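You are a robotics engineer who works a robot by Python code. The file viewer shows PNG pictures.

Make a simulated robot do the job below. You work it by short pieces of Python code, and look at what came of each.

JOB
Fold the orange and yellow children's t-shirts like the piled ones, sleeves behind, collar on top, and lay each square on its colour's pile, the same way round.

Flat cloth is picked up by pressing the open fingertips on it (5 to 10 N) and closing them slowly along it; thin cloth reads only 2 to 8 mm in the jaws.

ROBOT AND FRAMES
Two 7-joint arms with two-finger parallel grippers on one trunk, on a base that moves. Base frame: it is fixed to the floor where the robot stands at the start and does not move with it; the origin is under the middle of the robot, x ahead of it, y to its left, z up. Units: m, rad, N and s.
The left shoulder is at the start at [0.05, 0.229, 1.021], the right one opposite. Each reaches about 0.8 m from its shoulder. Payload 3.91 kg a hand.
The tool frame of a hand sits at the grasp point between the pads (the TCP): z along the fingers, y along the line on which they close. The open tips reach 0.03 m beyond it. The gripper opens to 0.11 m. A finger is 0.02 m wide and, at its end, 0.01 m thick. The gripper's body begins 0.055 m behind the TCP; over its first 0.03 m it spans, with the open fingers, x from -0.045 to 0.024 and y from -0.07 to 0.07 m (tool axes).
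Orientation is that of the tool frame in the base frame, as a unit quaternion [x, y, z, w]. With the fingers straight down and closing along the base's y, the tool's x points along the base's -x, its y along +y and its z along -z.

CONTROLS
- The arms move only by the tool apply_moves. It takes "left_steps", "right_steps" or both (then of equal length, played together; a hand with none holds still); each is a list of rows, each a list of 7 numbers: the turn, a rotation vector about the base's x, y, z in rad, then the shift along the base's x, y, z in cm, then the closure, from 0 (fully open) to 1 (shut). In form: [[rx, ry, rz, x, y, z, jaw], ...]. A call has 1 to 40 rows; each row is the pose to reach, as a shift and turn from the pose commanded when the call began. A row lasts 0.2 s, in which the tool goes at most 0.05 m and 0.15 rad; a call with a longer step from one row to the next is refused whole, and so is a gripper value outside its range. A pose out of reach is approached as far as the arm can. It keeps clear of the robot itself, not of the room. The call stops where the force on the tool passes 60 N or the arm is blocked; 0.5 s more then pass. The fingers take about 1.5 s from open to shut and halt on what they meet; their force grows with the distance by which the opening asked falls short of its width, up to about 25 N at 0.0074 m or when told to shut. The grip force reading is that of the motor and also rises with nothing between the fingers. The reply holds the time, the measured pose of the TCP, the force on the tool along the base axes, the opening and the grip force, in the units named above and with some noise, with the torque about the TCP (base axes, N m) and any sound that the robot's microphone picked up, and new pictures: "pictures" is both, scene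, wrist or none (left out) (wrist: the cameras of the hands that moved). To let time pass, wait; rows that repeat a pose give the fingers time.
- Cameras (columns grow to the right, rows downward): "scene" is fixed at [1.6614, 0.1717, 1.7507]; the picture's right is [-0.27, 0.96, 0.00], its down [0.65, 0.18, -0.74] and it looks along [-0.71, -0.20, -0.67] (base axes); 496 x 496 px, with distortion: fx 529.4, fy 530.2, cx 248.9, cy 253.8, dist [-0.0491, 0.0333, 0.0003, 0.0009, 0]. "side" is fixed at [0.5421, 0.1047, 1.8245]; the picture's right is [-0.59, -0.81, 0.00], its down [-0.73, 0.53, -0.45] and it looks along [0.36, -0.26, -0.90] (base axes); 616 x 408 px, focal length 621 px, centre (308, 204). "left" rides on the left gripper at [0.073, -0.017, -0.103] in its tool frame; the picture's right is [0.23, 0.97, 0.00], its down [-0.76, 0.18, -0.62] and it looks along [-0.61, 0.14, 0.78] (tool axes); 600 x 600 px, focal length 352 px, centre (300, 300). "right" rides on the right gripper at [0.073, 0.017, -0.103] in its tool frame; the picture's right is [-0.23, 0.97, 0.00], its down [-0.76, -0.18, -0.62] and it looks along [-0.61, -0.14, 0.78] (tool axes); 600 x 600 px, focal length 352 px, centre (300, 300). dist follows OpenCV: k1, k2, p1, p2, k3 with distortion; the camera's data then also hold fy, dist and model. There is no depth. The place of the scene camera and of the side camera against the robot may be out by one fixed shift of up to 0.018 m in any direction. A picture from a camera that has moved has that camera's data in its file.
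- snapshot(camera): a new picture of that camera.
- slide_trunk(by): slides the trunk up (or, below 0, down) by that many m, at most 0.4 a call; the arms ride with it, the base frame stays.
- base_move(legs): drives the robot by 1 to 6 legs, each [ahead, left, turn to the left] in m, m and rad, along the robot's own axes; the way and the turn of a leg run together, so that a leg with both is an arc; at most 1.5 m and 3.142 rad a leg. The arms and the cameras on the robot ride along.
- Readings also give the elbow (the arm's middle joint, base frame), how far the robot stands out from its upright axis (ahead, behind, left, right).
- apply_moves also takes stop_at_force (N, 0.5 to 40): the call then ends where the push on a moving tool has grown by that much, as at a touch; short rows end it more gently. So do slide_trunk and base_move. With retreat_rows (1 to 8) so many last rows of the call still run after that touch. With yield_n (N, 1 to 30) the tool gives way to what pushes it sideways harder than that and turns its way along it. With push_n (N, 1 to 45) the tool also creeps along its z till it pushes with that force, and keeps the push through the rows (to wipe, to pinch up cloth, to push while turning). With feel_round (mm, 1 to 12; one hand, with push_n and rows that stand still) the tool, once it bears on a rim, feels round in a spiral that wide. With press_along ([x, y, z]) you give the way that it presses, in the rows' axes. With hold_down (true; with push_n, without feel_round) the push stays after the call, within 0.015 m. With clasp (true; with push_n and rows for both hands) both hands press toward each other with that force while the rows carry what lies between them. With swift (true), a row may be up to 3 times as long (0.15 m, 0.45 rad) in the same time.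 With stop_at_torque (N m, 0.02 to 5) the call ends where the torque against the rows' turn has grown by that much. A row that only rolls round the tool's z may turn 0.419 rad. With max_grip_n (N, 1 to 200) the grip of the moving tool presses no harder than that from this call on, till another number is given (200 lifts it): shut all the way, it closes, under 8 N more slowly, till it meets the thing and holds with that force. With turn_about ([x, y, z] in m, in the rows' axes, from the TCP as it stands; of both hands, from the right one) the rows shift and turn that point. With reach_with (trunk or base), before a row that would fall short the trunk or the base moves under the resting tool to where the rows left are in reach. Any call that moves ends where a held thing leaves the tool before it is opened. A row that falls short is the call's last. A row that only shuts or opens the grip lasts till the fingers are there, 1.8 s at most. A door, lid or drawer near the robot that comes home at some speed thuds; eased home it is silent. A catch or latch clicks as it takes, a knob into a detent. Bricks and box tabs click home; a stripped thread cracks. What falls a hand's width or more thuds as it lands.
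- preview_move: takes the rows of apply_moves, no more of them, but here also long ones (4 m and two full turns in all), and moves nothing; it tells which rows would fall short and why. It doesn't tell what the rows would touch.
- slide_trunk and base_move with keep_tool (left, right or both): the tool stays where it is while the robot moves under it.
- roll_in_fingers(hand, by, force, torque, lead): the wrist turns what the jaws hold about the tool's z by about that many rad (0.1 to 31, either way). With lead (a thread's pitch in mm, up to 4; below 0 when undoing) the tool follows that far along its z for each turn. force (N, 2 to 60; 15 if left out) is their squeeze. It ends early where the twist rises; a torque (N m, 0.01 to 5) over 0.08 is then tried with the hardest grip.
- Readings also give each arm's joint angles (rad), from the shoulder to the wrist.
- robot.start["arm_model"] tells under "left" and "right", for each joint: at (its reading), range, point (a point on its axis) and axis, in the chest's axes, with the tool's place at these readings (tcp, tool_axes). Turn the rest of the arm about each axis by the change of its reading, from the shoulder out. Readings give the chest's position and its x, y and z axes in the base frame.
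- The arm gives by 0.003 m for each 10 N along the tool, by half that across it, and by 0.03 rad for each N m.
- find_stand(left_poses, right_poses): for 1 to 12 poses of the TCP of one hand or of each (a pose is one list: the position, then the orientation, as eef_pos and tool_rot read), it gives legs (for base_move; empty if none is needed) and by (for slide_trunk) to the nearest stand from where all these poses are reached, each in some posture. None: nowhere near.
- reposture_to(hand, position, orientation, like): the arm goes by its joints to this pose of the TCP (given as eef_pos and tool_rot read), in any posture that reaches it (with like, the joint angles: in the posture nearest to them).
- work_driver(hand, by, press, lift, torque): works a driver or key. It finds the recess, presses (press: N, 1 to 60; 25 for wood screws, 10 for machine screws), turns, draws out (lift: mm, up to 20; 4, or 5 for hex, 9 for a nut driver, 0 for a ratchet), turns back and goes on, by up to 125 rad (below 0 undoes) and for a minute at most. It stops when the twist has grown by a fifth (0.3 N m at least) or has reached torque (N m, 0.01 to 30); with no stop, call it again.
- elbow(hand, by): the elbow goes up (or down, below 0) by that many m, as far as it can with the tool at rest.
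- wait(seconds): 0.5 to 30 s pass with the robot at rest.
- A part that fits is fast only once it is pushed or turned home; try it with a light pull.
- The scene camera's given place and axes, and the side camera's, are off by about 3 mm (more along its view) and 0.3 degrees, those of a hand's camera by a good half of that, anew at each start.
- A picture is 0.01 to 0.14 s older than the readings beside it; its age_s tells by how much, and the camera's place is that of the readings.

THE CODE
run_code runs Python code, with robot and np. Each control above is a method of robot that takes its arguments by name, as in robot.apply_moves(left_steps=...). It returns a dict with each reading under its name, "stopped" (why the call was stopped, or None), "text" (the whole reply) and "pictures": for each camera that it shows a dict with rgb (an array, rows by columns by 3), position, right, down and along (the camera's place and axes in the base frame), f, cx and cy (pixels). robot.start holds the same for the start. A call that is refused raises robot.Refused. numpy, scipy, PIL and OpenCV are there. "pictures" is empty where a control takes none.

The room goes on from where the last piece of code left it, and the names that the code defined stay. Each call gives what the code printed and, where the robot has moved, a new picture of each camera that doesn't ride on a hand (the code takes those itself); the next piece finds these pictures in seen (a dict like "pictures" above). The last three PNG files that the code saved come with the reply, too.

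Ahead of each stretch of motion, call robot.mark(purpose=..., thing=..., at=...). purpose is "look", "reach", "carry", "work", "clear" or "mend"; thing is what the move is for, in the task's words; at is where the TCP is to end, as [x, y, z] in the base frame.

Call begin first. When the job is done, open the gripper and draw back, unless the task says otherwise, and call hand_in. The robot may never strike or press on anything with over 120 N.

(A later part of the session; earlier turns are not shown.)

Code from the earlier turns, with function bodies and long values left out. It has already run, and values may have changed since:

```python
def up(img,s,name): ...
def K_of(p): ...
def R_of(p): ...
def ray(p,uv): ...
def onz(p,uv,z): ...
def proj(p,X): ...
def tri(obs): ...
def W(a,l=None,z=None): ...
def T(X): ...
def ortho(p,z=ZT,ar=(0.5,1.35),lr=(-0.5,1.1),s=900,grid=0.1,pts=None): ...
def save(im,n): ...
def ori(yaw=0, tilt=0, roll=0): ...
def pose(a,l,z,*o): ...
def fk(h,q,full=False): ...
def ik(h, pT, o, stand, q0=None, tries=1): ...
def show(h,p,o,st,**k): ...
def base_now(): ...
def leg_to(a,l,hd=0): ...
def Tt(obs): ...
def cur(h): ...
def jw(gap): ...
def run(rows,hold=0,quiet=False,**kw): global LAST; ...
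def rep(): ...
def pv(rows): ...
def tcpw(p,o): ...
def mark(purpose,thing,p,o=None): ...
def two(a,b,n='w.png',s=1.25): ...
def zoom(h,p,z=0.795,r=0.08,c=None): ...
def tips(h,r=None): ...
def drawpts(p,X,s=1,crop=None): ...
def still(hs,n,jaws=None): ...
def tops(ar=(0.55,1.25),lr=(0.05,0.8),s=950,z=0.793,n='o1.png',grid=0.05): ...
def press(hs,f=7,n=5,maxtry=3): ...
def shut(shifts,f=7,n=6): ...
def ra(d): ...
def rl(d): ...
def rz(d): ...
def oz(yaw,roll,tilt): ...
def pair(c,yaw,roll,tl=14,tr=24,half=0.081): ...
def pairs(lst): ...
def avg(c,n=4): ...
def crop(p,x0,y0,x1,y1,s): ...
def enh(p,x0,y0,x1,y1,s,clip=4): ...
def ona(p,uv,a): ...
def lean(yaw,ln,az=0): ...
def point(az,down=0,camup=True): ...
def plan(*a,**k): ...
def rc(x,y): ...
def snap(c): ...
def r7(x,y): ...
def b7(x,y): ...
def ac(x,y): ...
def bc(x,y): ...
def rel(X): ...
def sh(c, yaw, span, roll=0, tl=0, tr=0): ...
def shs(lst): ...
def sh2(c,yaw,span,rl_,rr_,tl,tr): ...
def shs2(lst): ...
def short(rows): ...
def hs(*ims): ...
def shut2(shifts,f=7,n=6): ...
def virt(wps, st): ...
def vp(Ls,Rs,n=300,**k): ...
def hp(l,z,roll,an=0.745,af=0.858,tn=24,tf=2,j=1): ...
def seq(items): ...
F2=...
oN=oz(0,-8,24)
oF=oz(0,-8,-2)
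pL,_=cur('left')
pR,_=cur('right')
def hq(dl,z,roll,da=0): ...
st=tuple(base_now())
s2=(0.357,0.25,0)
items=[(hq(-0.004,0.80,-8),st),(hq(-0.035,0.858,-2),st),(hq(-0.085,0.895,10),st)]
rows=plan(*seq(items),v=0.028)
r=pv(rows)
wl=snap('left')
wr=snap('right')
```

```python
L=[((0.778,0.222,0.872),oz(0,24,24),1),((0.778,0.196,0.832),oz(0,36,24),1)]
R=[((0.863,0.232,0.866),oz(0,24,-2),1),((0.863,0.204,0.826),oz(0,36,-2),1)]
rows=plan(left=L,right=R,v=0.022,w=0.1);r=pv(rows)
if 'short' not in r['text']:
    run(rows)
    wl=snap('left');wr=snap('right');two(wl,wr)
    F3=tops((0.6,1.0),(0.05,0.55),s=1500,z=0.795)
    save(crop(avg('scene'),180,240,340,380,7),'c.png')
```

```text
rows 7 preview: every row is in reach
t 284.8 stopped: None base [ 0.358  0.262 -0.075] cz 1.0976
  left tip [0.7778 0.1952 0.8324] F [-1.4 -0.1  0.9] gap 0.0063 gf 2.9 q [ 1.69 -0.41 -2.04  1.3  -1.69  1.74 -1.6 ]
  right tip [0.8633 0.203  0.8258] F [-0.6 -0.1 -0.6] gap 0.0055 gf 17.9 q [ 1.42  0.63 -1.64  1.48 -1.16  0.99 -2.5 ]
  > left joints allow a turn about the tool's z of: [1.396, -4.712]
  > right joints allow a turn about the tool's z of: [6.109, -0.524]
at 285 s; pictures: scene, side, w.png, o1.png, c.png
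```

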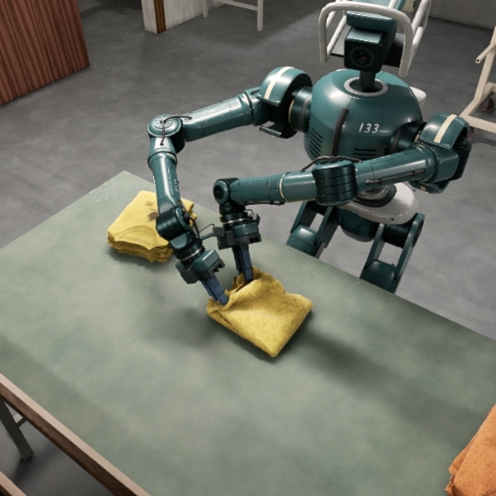

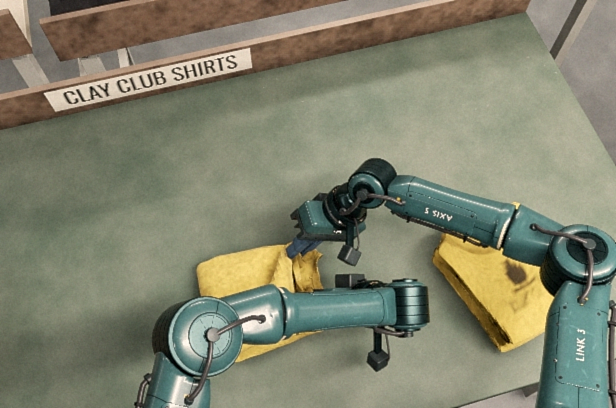

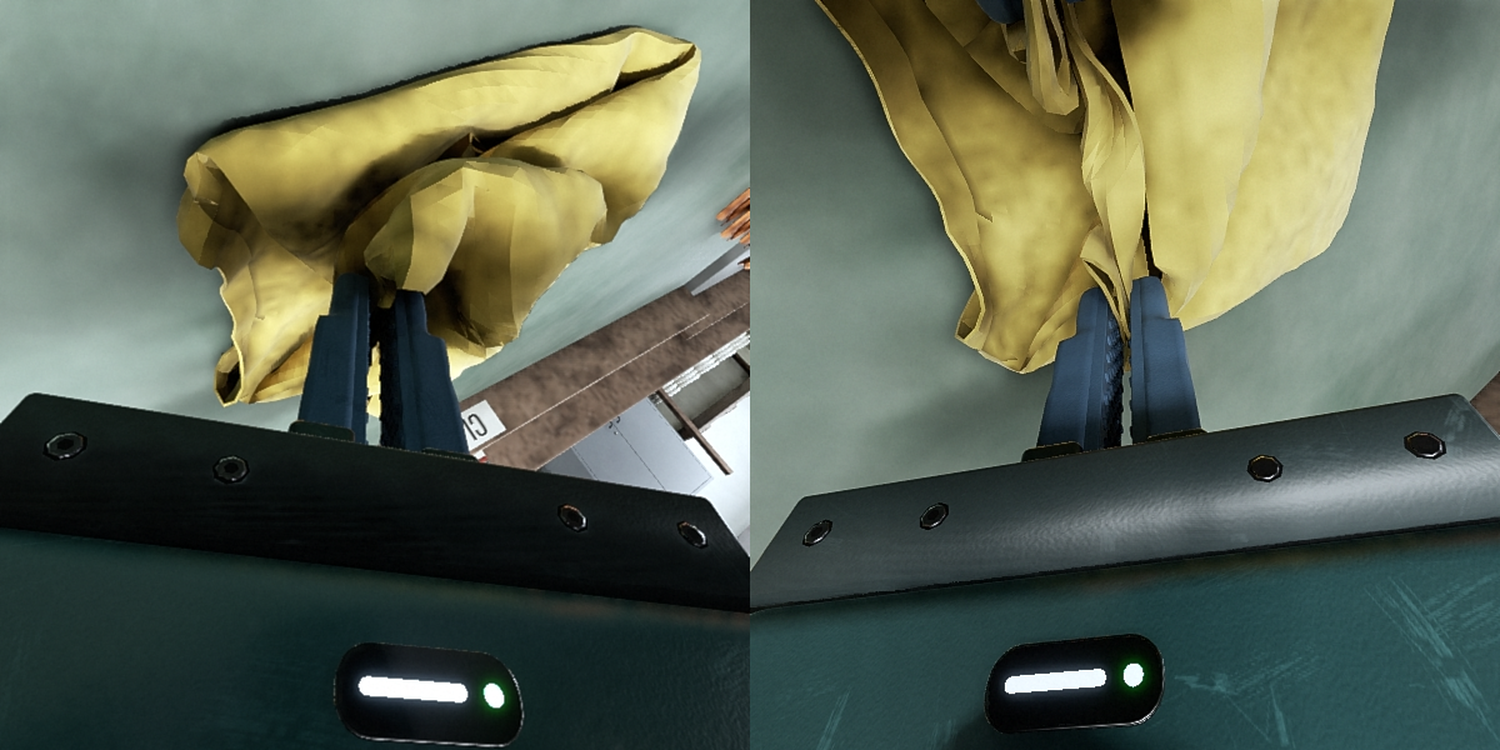

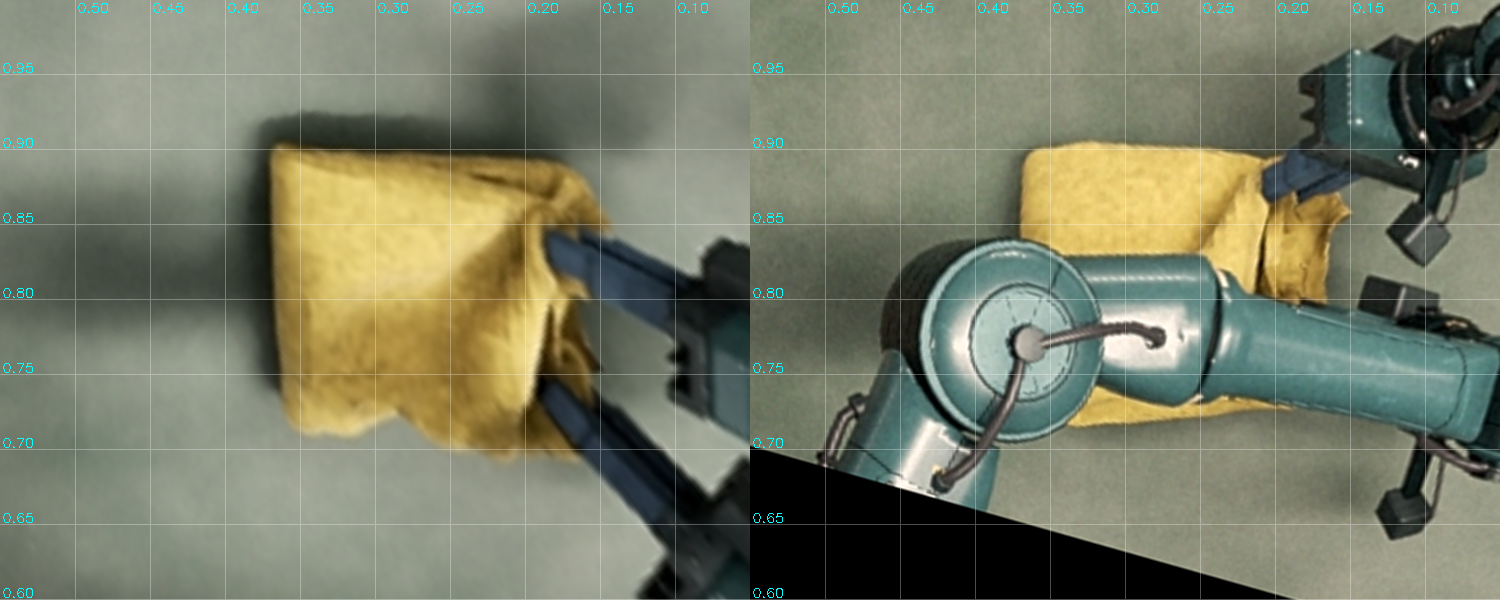

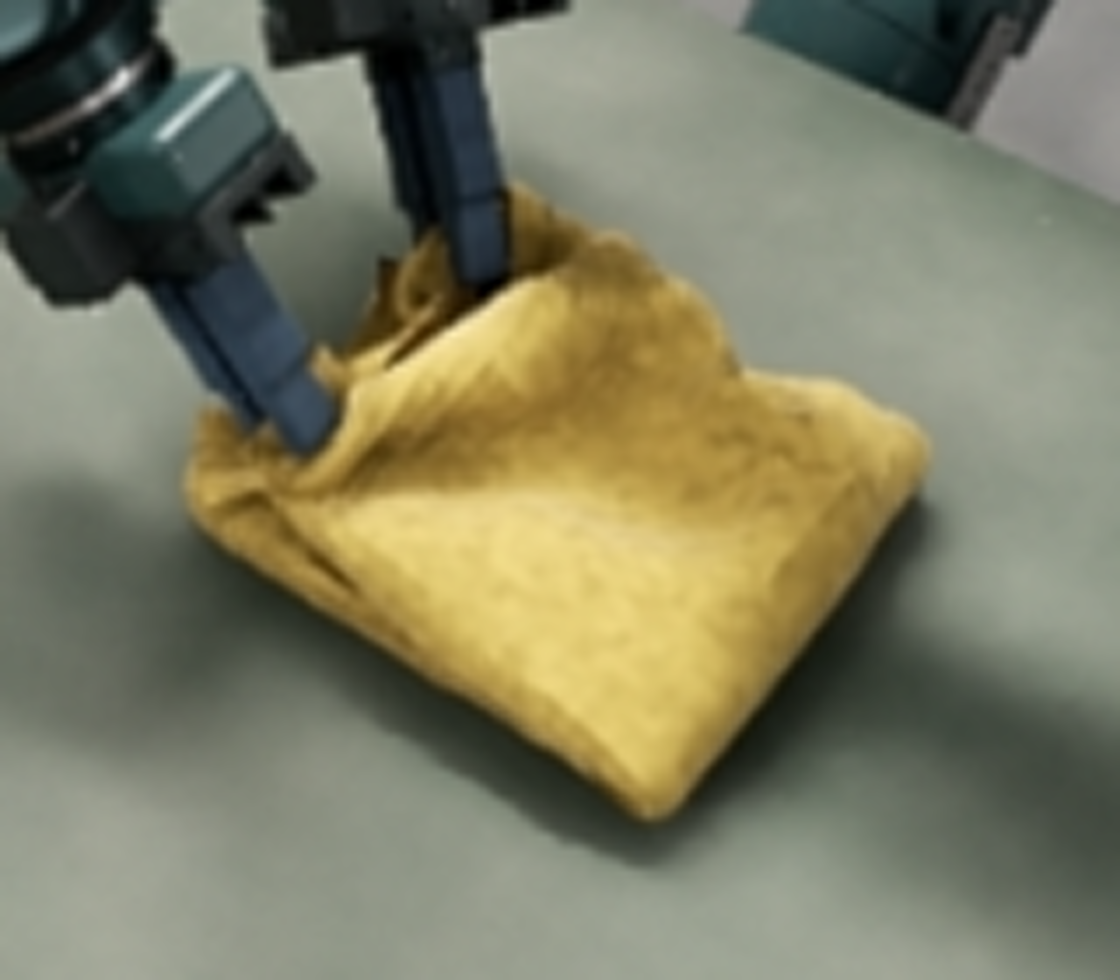

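```python
oN=oz(0,34,24);oF=oz(0,38,-2);j=jw(0.03)
rows=plan(left=[((0.778,0.194,0.822),oN,1)],right=[((0.863,0.194,0.817),oF,1)],v=0.01);r=pv(rows)
if 'short' not in r['text']:
    run(rows,quiet=True)
    mark('clear','yellow t-shirt',(0.863,0.18,0.87),oF)
    run(still(['left','right'],3,[1-(1-j)*k for k in (0.5,1,1)]))
    wl=snap('left');wr=snap('right');two(wl,wr)
    save(crop(avg('scene'),180,240,340,380,7),'c.png')
```

```text
rows 3 preview: every row is in reach
t 296.3 stopped: None base [ 0.358  0.262 -0.075] cz 1.0975
  left tip [0.7782 0.1944 0.8217] F [-1.6 -0.6  1. ] gap 0.0302 gf 0.1 q [ 1.68 -0.4  -2.05  1.3  -1.71  1.71 -1.58]
  right tip [0.8633 0.1942 0.8168] F [-0.4 -0.4 -0.4] gap 0.0304 gf 0.0 q [ 1.38  0.66 -1.62  1.48 -1.14  0.97 -2.56]
  > left_mean force: [-1.65, 0.03, 0.97]
  > right_mean force: [-0.49, -0.19, -0.39]
  > left joints allow a turn about the tool's z of: [1.396, -4.712]
  > right joints allow a turn about the tool's z of: [6.109, -0.524]
at 296 s; pictures: scene, side, w.png, c.png
```

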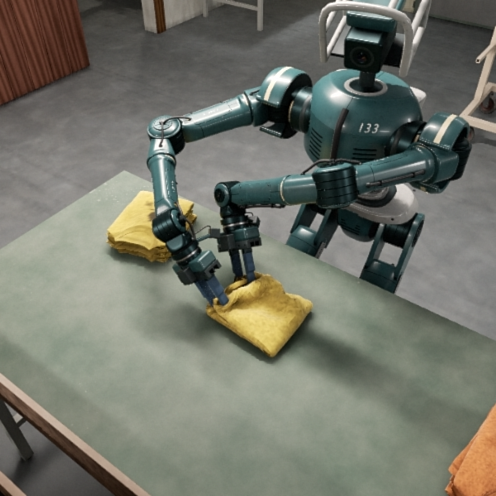

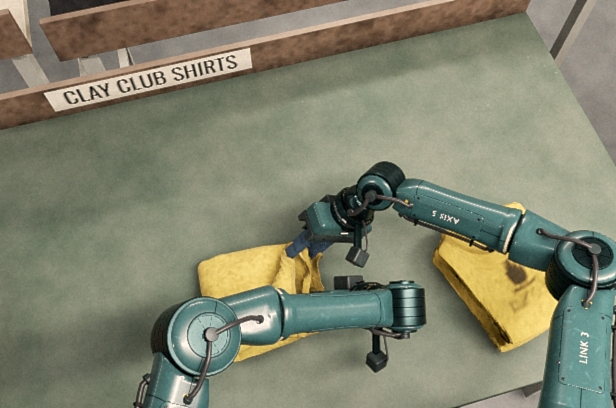

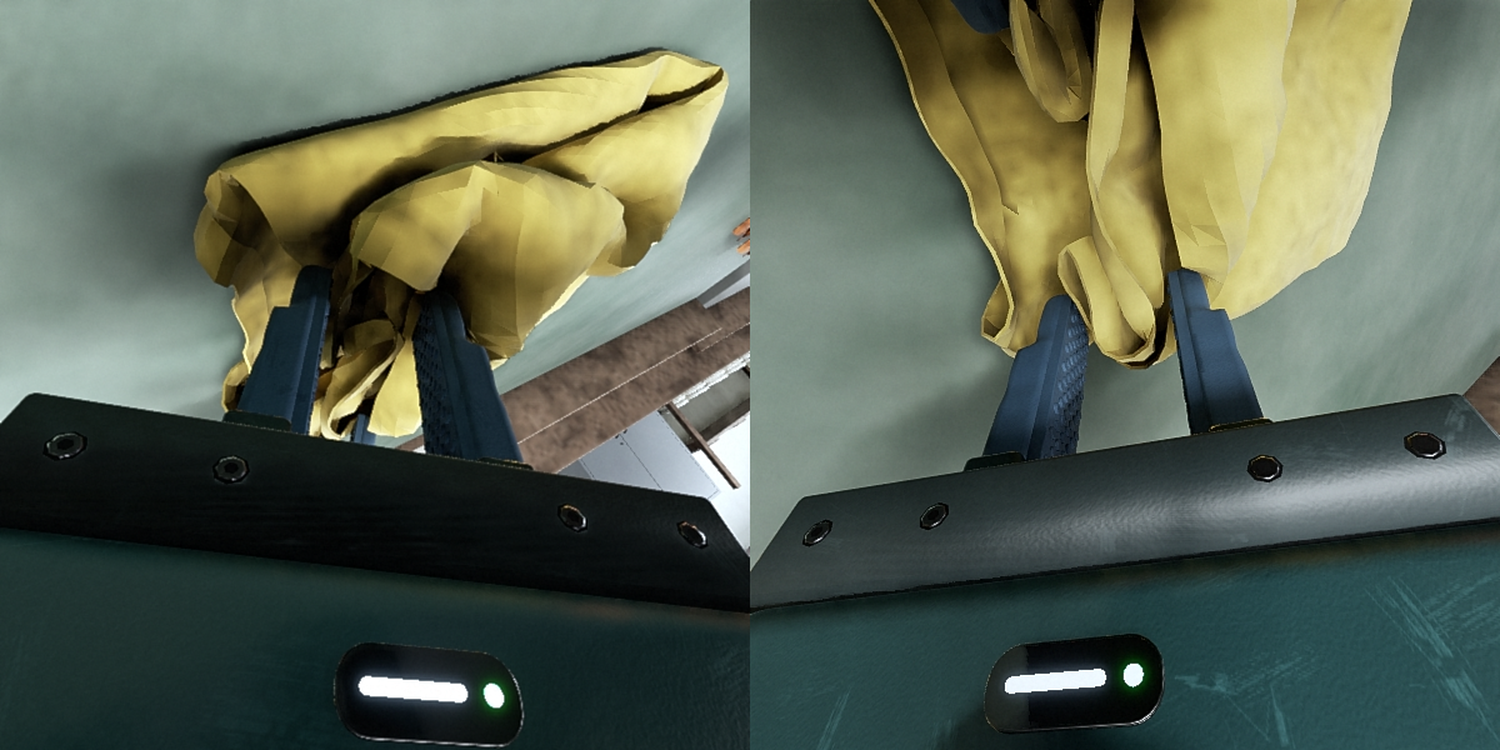

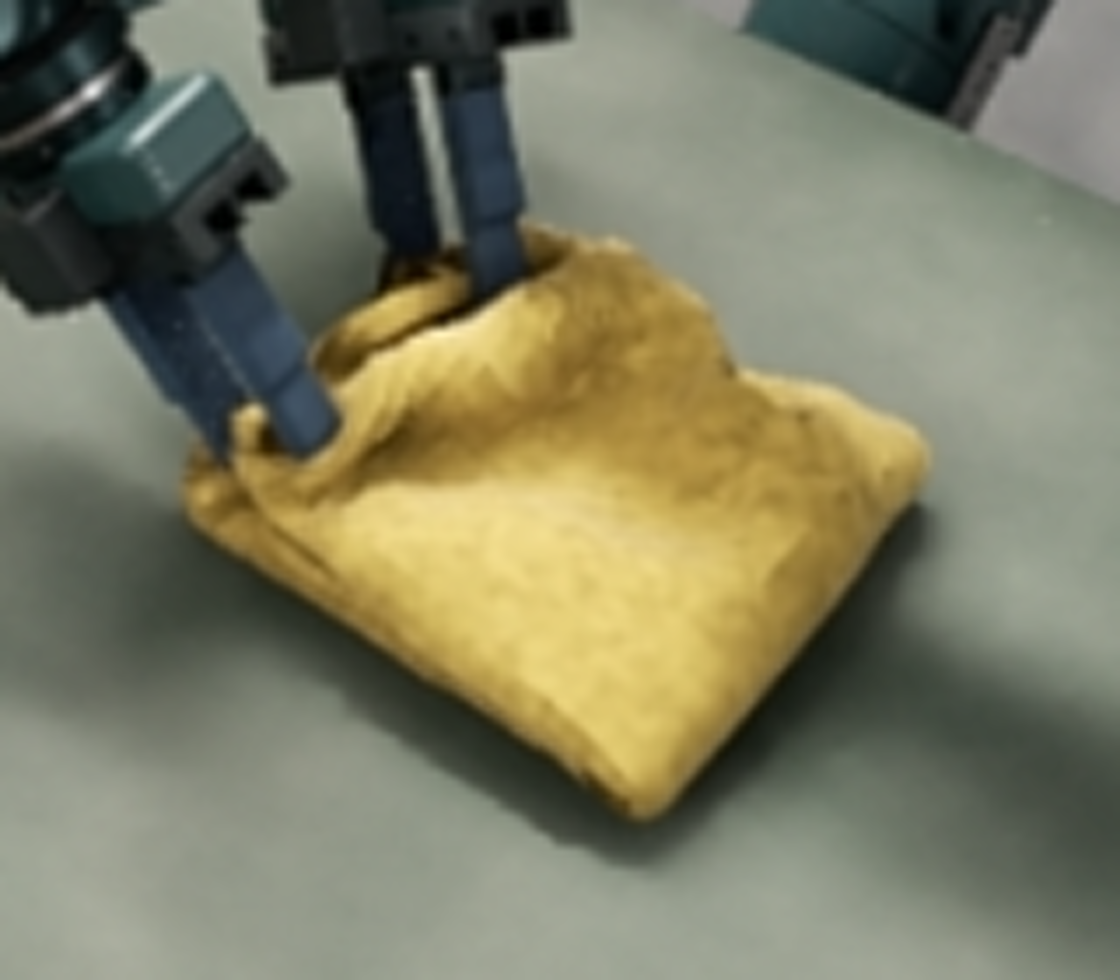

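```python
j2=jw(0.042)
L=[((0.772,0.178,0.845),oz(0,26,24),j),((0.768,0.185,0.895),oz(0,14,24),j),((0.76,0.29,0.915),oz(0,0,23),j2),((0.752,0.375,0.90),oz(0,-12,22),j2)]
R=[((0.864,0.172,0.838),oz(0,34,-2),j),((0.866,0.175,0.89),oz(0,20,-2),j),((0.872,0.29,0.91),oz(0,2,2),j2),((0.878,0.375,0.895),oz(0,-12,4),j2)]
rows=plan(left=L,right=R,v=0.036);r=pv(rows)
if 'short' not in r['text']:
    run(rows)
    wl=avg('left',2);wr=avg('right',2);two(wl,wr)
    F3=tops((0.6,1.0),(0.05,0.55),s=1500,z=0.795)
    save(crop(avg('scene'),180,240,340,380,7),'c.png')
```

```text
rows 11 preview: right hand would fall short: row 11 (row 11: joint 2 at its end (1 is at the shoulder); short by 0.006 m and 0.017 rad; no clear posture reaches the last pose from here; it does with the base 0.071 m ahead and 0.071 to the left; it does with the tool turned by [0.105, -0.227, 0.052] rad about the base axes; with reach_with the robot looks for a place from which the rows are in reach)
at 296 s; pictures: scene, side
```

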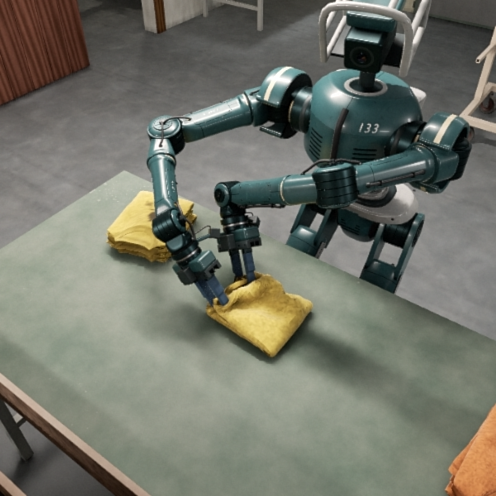

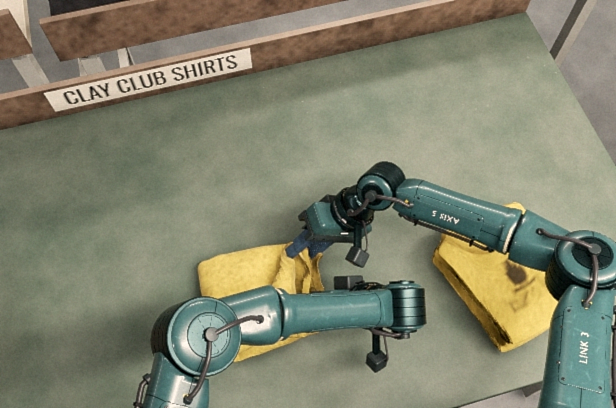

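```python
L=[((0.772,0.178,0.845),oz(0,26,24),j),((0.768,0.185,0.895),oz(0,14,24),j),((0.762,0.25,0.915),oz(0,0,23),j2)]
R=[((0.864,0.172,0.838),oz(0,34,-2),j),((0.866,0.175,0.89),oz(0,20,-2),j),((0.872,0.25,0.91),oz(0,2,2),j2)]
rows=plan(left=L,right=R,v=0.036);r=pv(rows)
if 'short' not in r['text']:
    run(rows)
    wl=avg('left',2);wr=avg('right',2);two(wl,wr)
    F3=tops((0.6,1.0),(0.05,0.55),s=1500,z=0.795)
    save(crop(avg('scene'),180,240,340,380,7),'c.png')
```

```text
rows 8 preview: every row is in reach
t 298.5 stopped: None base [ 0.358  0.262 -0.075] cz 1.0966
  left tip [0.7618 0.2493 0.9145] F [-1.6 -1.3  0.1] gap 0.0416 gf 0.0 q [ 1.85  0.24 -1.75  2.01 -1.77  1.44 -1.34]
  right tip [0.8712 0.2503 0.9101] F [-0.5 -0.5 -0.2] gap 0.042 gf 0.1 q [ 1.79  0.2  -1.79  1.32 -1.33  1.41 -2.06]
  > left joints allow a turn about the tool's z of: [1.571, -4.538]
  > right joints allow a turn about the tool's z of: [5.411, -0.873]
at 298 s; pictures: scene, side, w.png, o1.png, c.png
```

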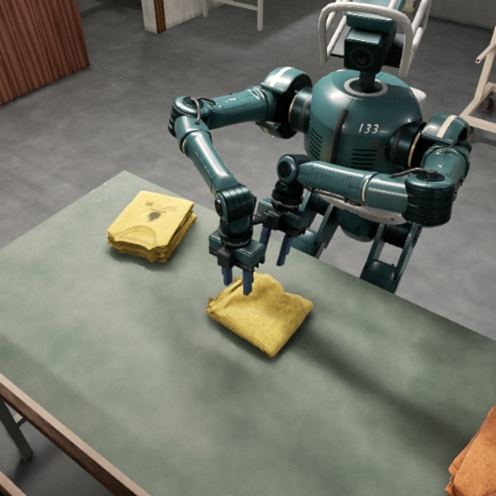

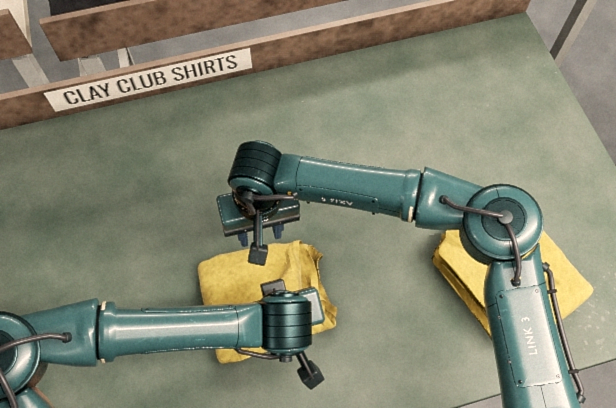

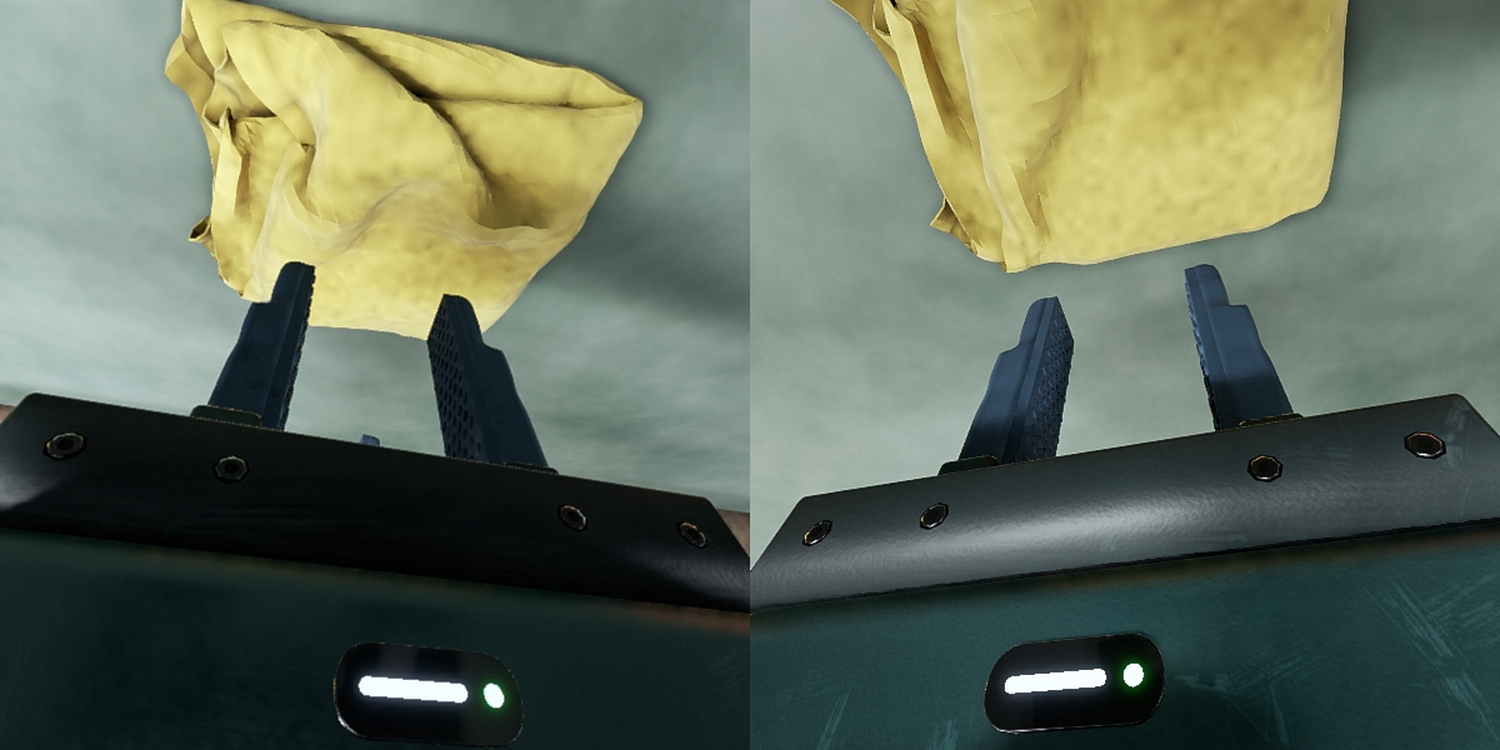

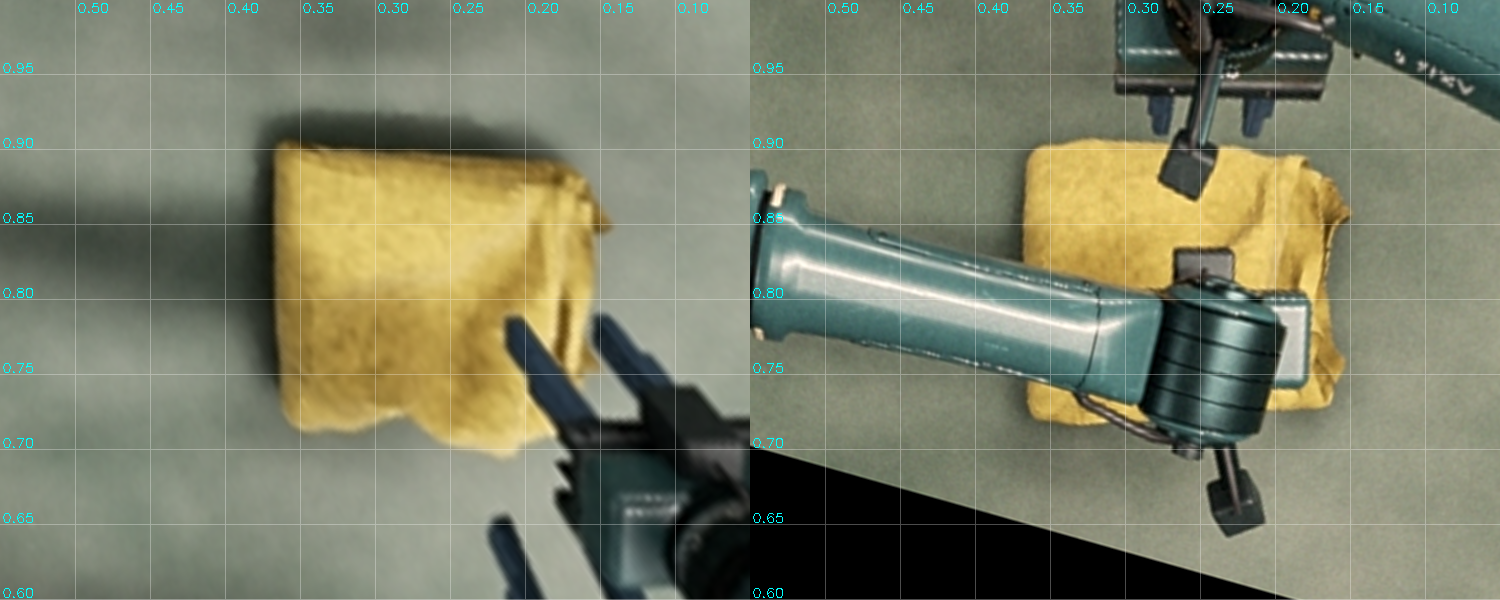

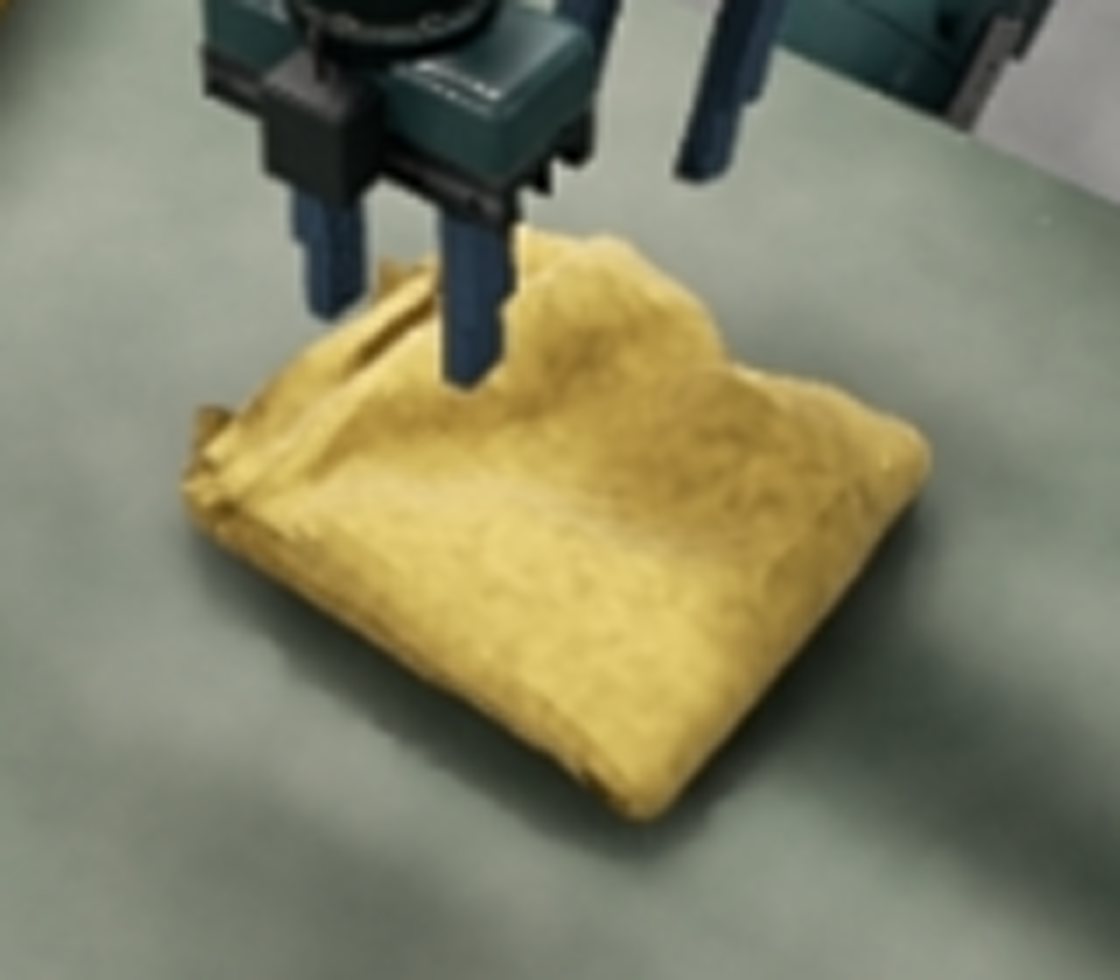

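```python
wl_a=avg('left',3);wr_a=avg('right',3)
save(hs(enh(wl_a,110,0,540,290,3.2,2)),'c.png')
save(hs(ortho(wl_a,0.81,(0.68,0.95),(0.12,0.40),2800,0.02),ortho(wr_a,0.81,(0.68,0.95),(0.12,0.40),2800,0.02)),'w.png')
```

```text
at 298 s; pictures: c.png, w.png
```

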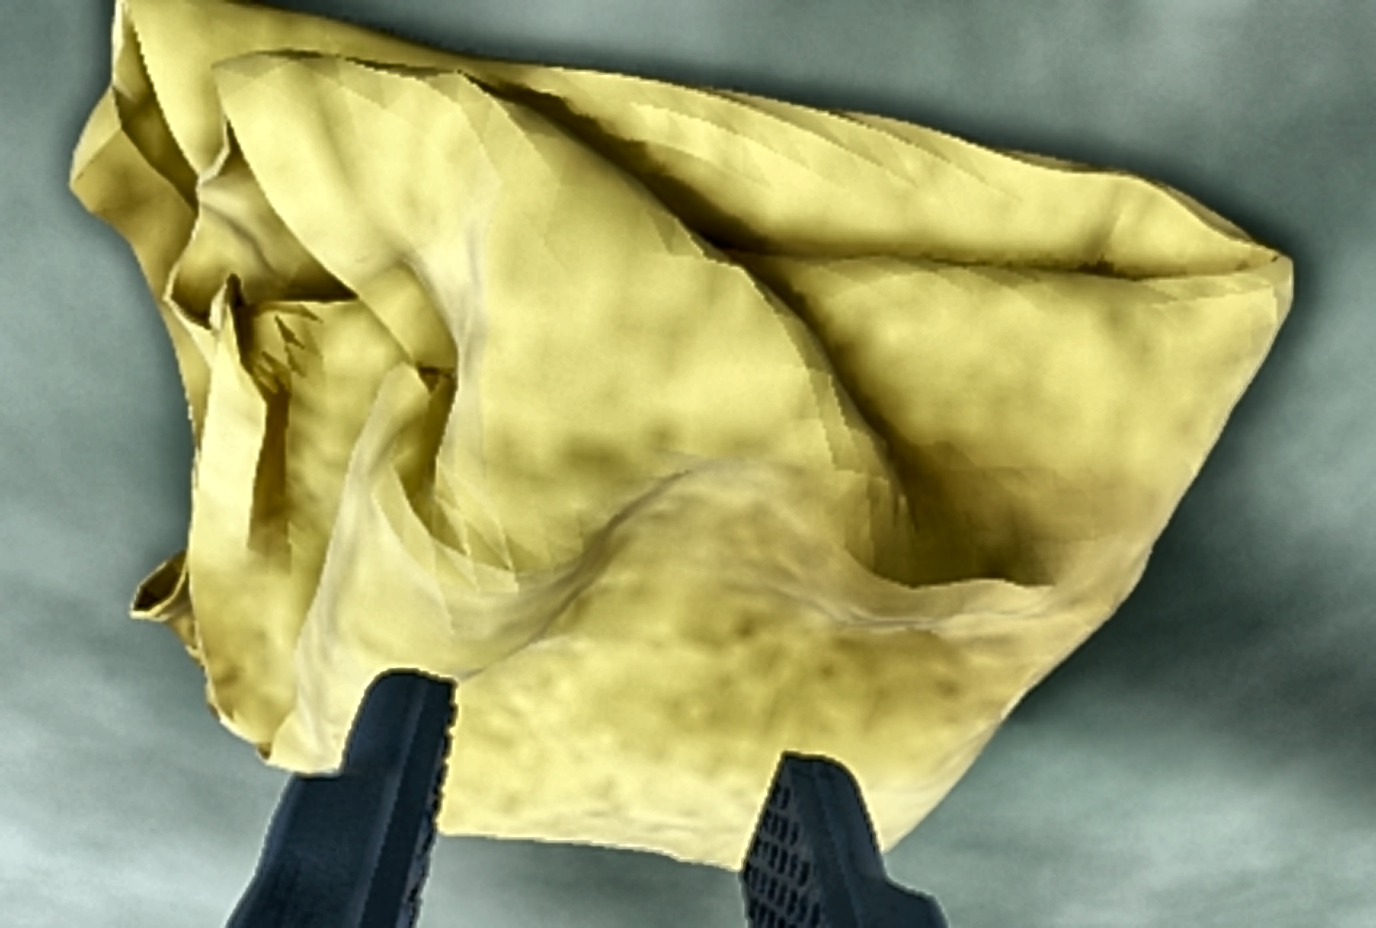

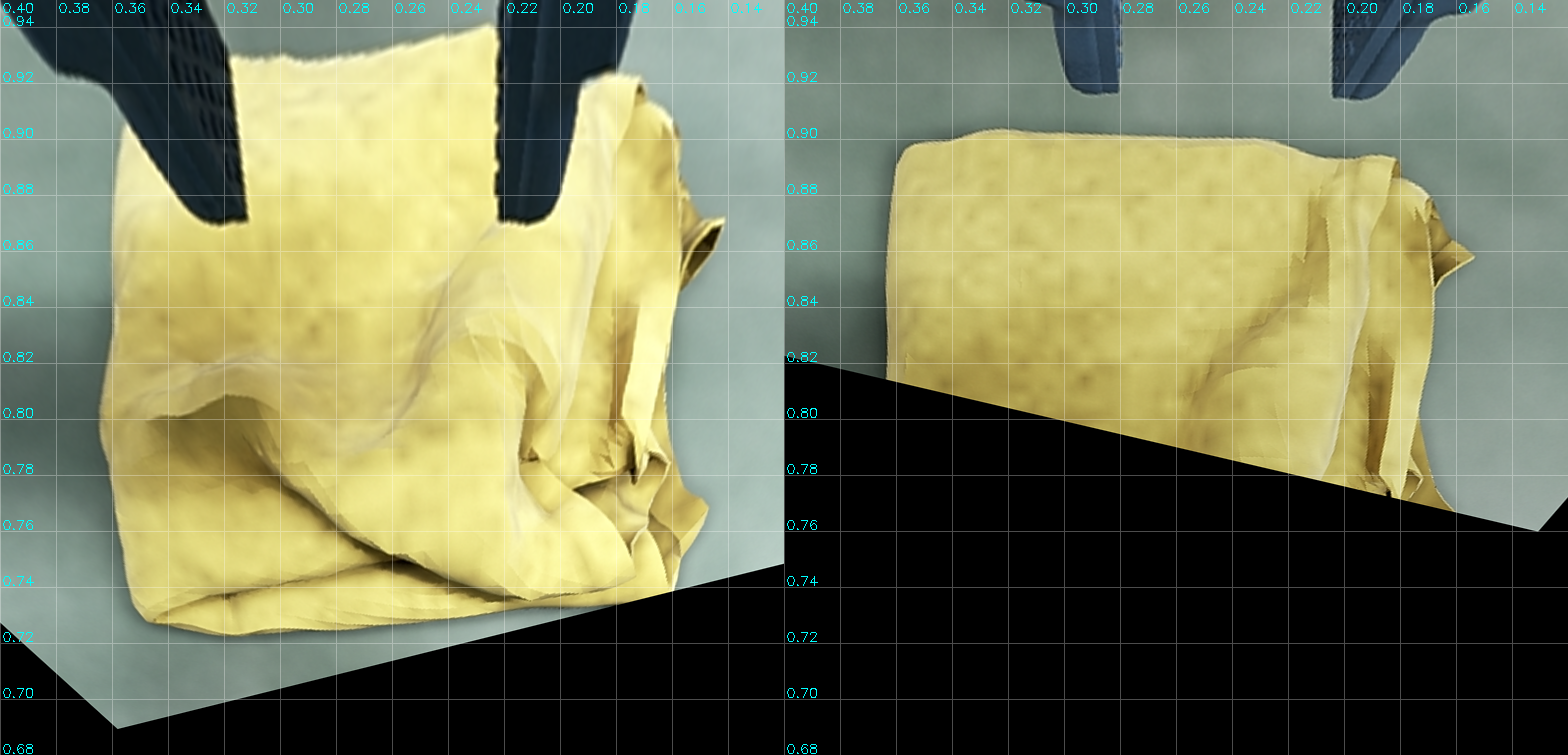

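```python
sc=avg('scene',6);sd=F2[1]
A_=crop(sc,95,180,215,275,7);B_=crop(sd,420,190,610,365,4)
save(hs(A_,B_),'c.png')
save(hs(ortho(sc,0.836,(0.57,0.90),(-0.29,0.03),2200,0.02),ortho(sd,0.836,(0.57,0.90),(-0.29,0.03),2200,0.02)),'o1.png')
```

```text
at 298 s; pictures: c.png, o1.png
```

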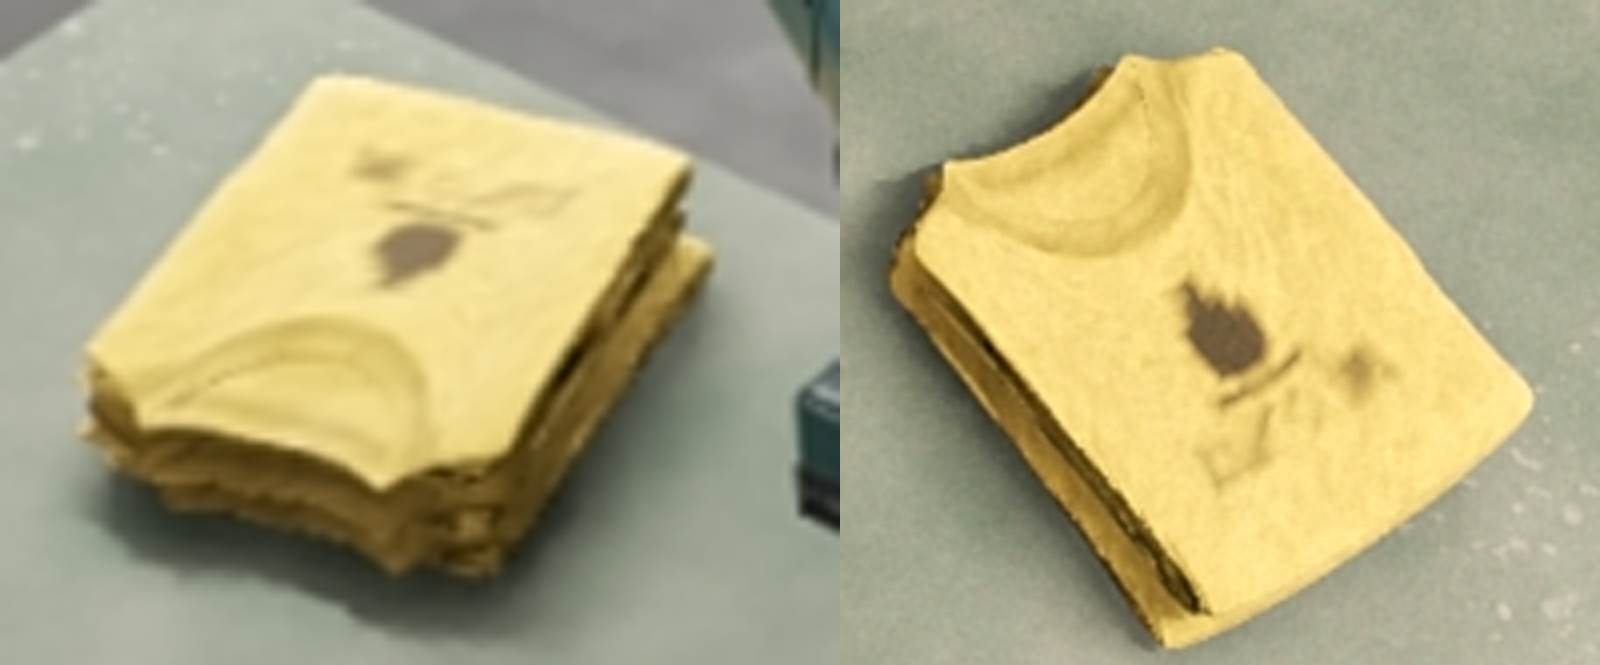

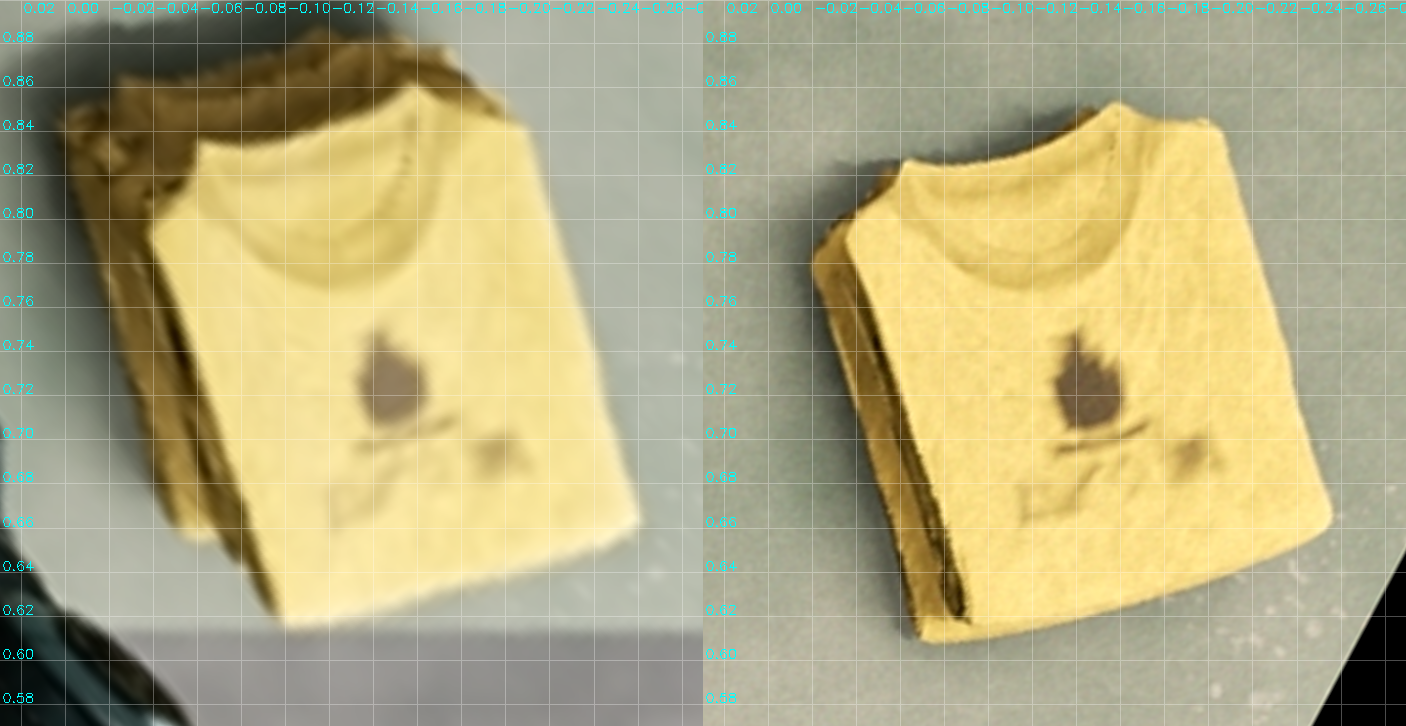

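```python
OL=np.array([0.015,-0.004,0.005])
PN=np.array([0.640,-0.157,0]);PY=16.5;PU=np.array([np.cos(np.radians(PY)),np.sin(np.radians(PY)),0])
def pp(c,yaw,roll,tn=22,tf=4,half=0.0705,j=1):
    u=np.array([np.cos(np.radians(yaw)),np.sin(np.radians(yaw)),0]);c=np.array(c,float)
    return (c-half*u+OL,oz(yaw,roll,tn),j),(c+half*u,oz(yaw,roll,tf),j)
def lay(s,z,roll,**k): return pp(PN+s*PU+[0,0,z],PY-90,roll,**k)
g=(0.358,0.33,0)
pre=[(pp((0.8085,0.35,0.80),0,-14),g),(pp((0.8085,0.30,0.92),0,-5),g),(pp((0.8085,0.28,1.03),0,10),g)]
import itertools
for ba,dl,hd in itertools.product([0.16,0.22],[-0.08,0,0.08],[0,-15]):
    st=(ba,-0.16+dl+(0.12 if hd else 0),hd)
    it=pre+[(lay(0.26,1.07,60),st),(lay(0.22,0.975,60),st),(lay(0.10,0.94,60),st),(lay(0.018,0.862,58),st)]
    print(np.round(st,2),vp(*seq(it),n=150))
```

```text
[ 0.16 -0.24  0.  ] 33 rows: left hand would fall short: row 22, 23, 24, 31, 32, 33 (row 22: joint 3, 7 at its end (1 is at the shoulder); short by 0.007 m and 0.035 rad; another 
[  0.16  -0.12 -15.  ] 32 rows: every row is in reach
[ 0.16 -0.16  0.  ] 32 rows: every row is in reach
[  0.16  -0.04 -15.  ] 31 rows: every row is in reach
[ 0.16 -0.08  0.  ] 32 rows: right hand would fall short: row 31, 32 (row 31: joint 5 at its end (1 is at the shoulder); short by 0.015 m and 0.0 rad; another posture of the arm r
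[  0.16   0.04 -15.  ] 31 rows: every row is in reach
[ 0.22 -0.24  0.  ] 32 rows: left hand would fall short: row 30, 31, 32 (row 30: joint 5, 7 at its end (1 is at the shoulder); short by 0.043 m and 0.0 rad; another posture of the
[  0.22  -0.12 -15.  ] 31 rows: every row is in reach
[ 0.22 -0.16  0.  ] 32 rows: every row is in reach
[  0.22  -0.04 -15.  ] 31 rows: right hand would fall short: row 30, 31 (row 30: joint 5 at its end (1 is at the shoulder); short by 0.005 m and 0.0 rad; another posture of the arm r
[ 0.22 -0.08  0.  ] 32 rows: right hand would fall short: row 30, 31, 32 (row 30: joint 5 at its end (1 is at the shoulder); short by 0.014 m and 0.0 rad; another posture of the a
[  0.22   0.04 -15.  ] 30 rows: every row is in reach
at 298 s; pictures: scene, side
```

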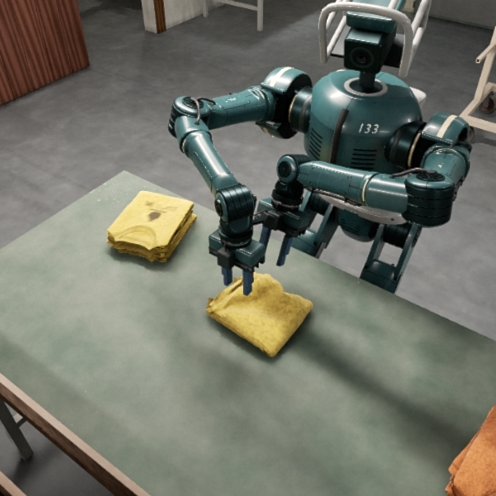

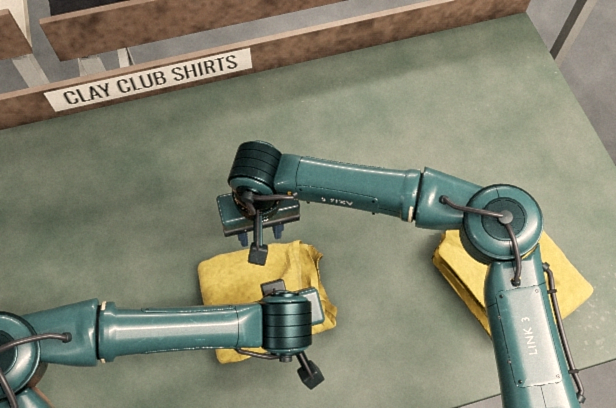

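```python
for st in [(0.18,-0.16,0),(0.14,-0.16,0),(0.16,-0.11,-8),(0.16,-0.07,-15),(0.12,-0.06,-15)]:
  for r0,r1 in [(40,58),(50,68)]:
    it=pre+[(lay(0.27,1.07,r0),st),(lay(0.22,0.975,r0+5),st),(lay(0.10,0.94,r1-4),st),(lay(0.015,0.862,r1),st),(lay(-0.04,0.872,r1),st),(lay(-0.07,0.93,r1-5),st)]
    print(np.round(st,2),r0,r1,vp(*seq(it),n=130))
```

```text
[ 0.18 -0.16  0.  ] 40 58 35 rows: left hand would fall short: row 19, 20, 21, 22, 23, 24, 25, 35 (row 19: joint 7 at its end (1 is at the shoulder); short by 0.019 
[ 0.18 -0.16  0.  ] 50 68 35 rows: left hand would fall short: row 20, 21, 22, 23, 30, 31, 35 (row 20: joint 7 at its end (1 is at the shoulder); short by 0.023 m an | right hand would fall short: row 30, 31, 32, 33, 34, 35 (row 30: joint 3, 5 at its end (1 is at the shoulder); short by 0.019 m an
[ 0.14 -0.16  0.  ] 40 58 35 rows: left hand would fall short: row 19, 20, 21, 22, 23, 24, 25, 26 (row 19: joint 7 at its end (1 is at the shoulder); short by 0.03 m | right hand would fall short: row 19, 20, 21, 22, 23 (row 19: the arm is stretched; short by 0.007 m and 0.017 rad; another posture
[ 0.14 -0.16  0.  ] 50 68 36 rows: left hand would fall short: row 20, 21, 22, 23, 24, 25, 31, 32 (row 20: joint 7 at its end (1 is at the shoulder); short by 0.019  | right hand would fall short: row 22, 23, 31, 32, 33, 34 (row 22: the arm is stretched; short by 0.008 m and 0.052 rad; another pos
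[ 0.16 -0.11 -8.  ] 40 58 35 rows: left hand would fall short: row 19, 20, 21, 22, 23, 24, 25 (row 19: joint 7 at its end (1 is at the shoulder); short by 0.004 m an | right hand would fall short: row 19, 20, 21, 22, 23, 31, 32 (row 19: the arm is stretched; short by 0.007 m and 0.017 rad; another
[ 0.16 -0.11 -8.  ] 50 68 35 rows: left hand would fall short: row 20, 21, 22, 23 (row 20: joint 7 at its end (1 is at the shoulder); short by 0.01 m and 0.035 rad;  | right hand would fall short: row 21, 29, 30, 31, 32, 33, 34, 35 (row 21: joint 4 at its end (1 is at the shoulder); short by 0.005
[  0.16  -0.07 -15.  ] 40 58 35 rows: left hand would fall short: row 20, 21, 22, 23, 24 (row 20: joint 7 at its end (1 is at the shoulder); short by 0.025 m and 0.052  | right hand would fall short: row 19, 20, 21, 22, 23, 32 (row 19: the arm is stretched; short by 0.027 m and 0.087 rad; another pos
[  0.16  -0.07 -15.  ] 50 68 35 rows: left hand would fall short: row 21, 22 (row 21: joint 3, 7 at its end (1 is at the shoulder); short by 0.02 m and 0.07 rad; anothe | right hand would fall short: row 20, 21, 22, 29, 30, 31, 32, 33, 34, 35 (row 20: the arm is stretched; short by 0.017 m and 0.052 
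[  0.12  -0.06 -15.  ] 40 58 35 rows: left hand would fall short: row 20, 21, 22, 23, 24, 25 (row 20: joint 7 at its end (1 is at the shoulder); short by 0.037 m and 0. | right hand would fall short: row 18, 19, 20, 21, 22, 23, 24, 25 (row 18: the arm is stretched; short by 0.031 m and 0.07 rad; anot
[  0.12  -0.06 -15.  ] 50 68 36 rows: left hand would fall short: row 21, 22, 23, 24 (row 21: joint 7 at its end (1 is at the shoulder); short by 0.02 m and 0.052 rad;  | right hand would fall short: row 19, 20, 21, 22, 23, 24, 25, 31, 32, 33, 34 (row 19: the arm is stretched; short by 0.016 m and 0.
at 298 s; pictures: scene, side
```

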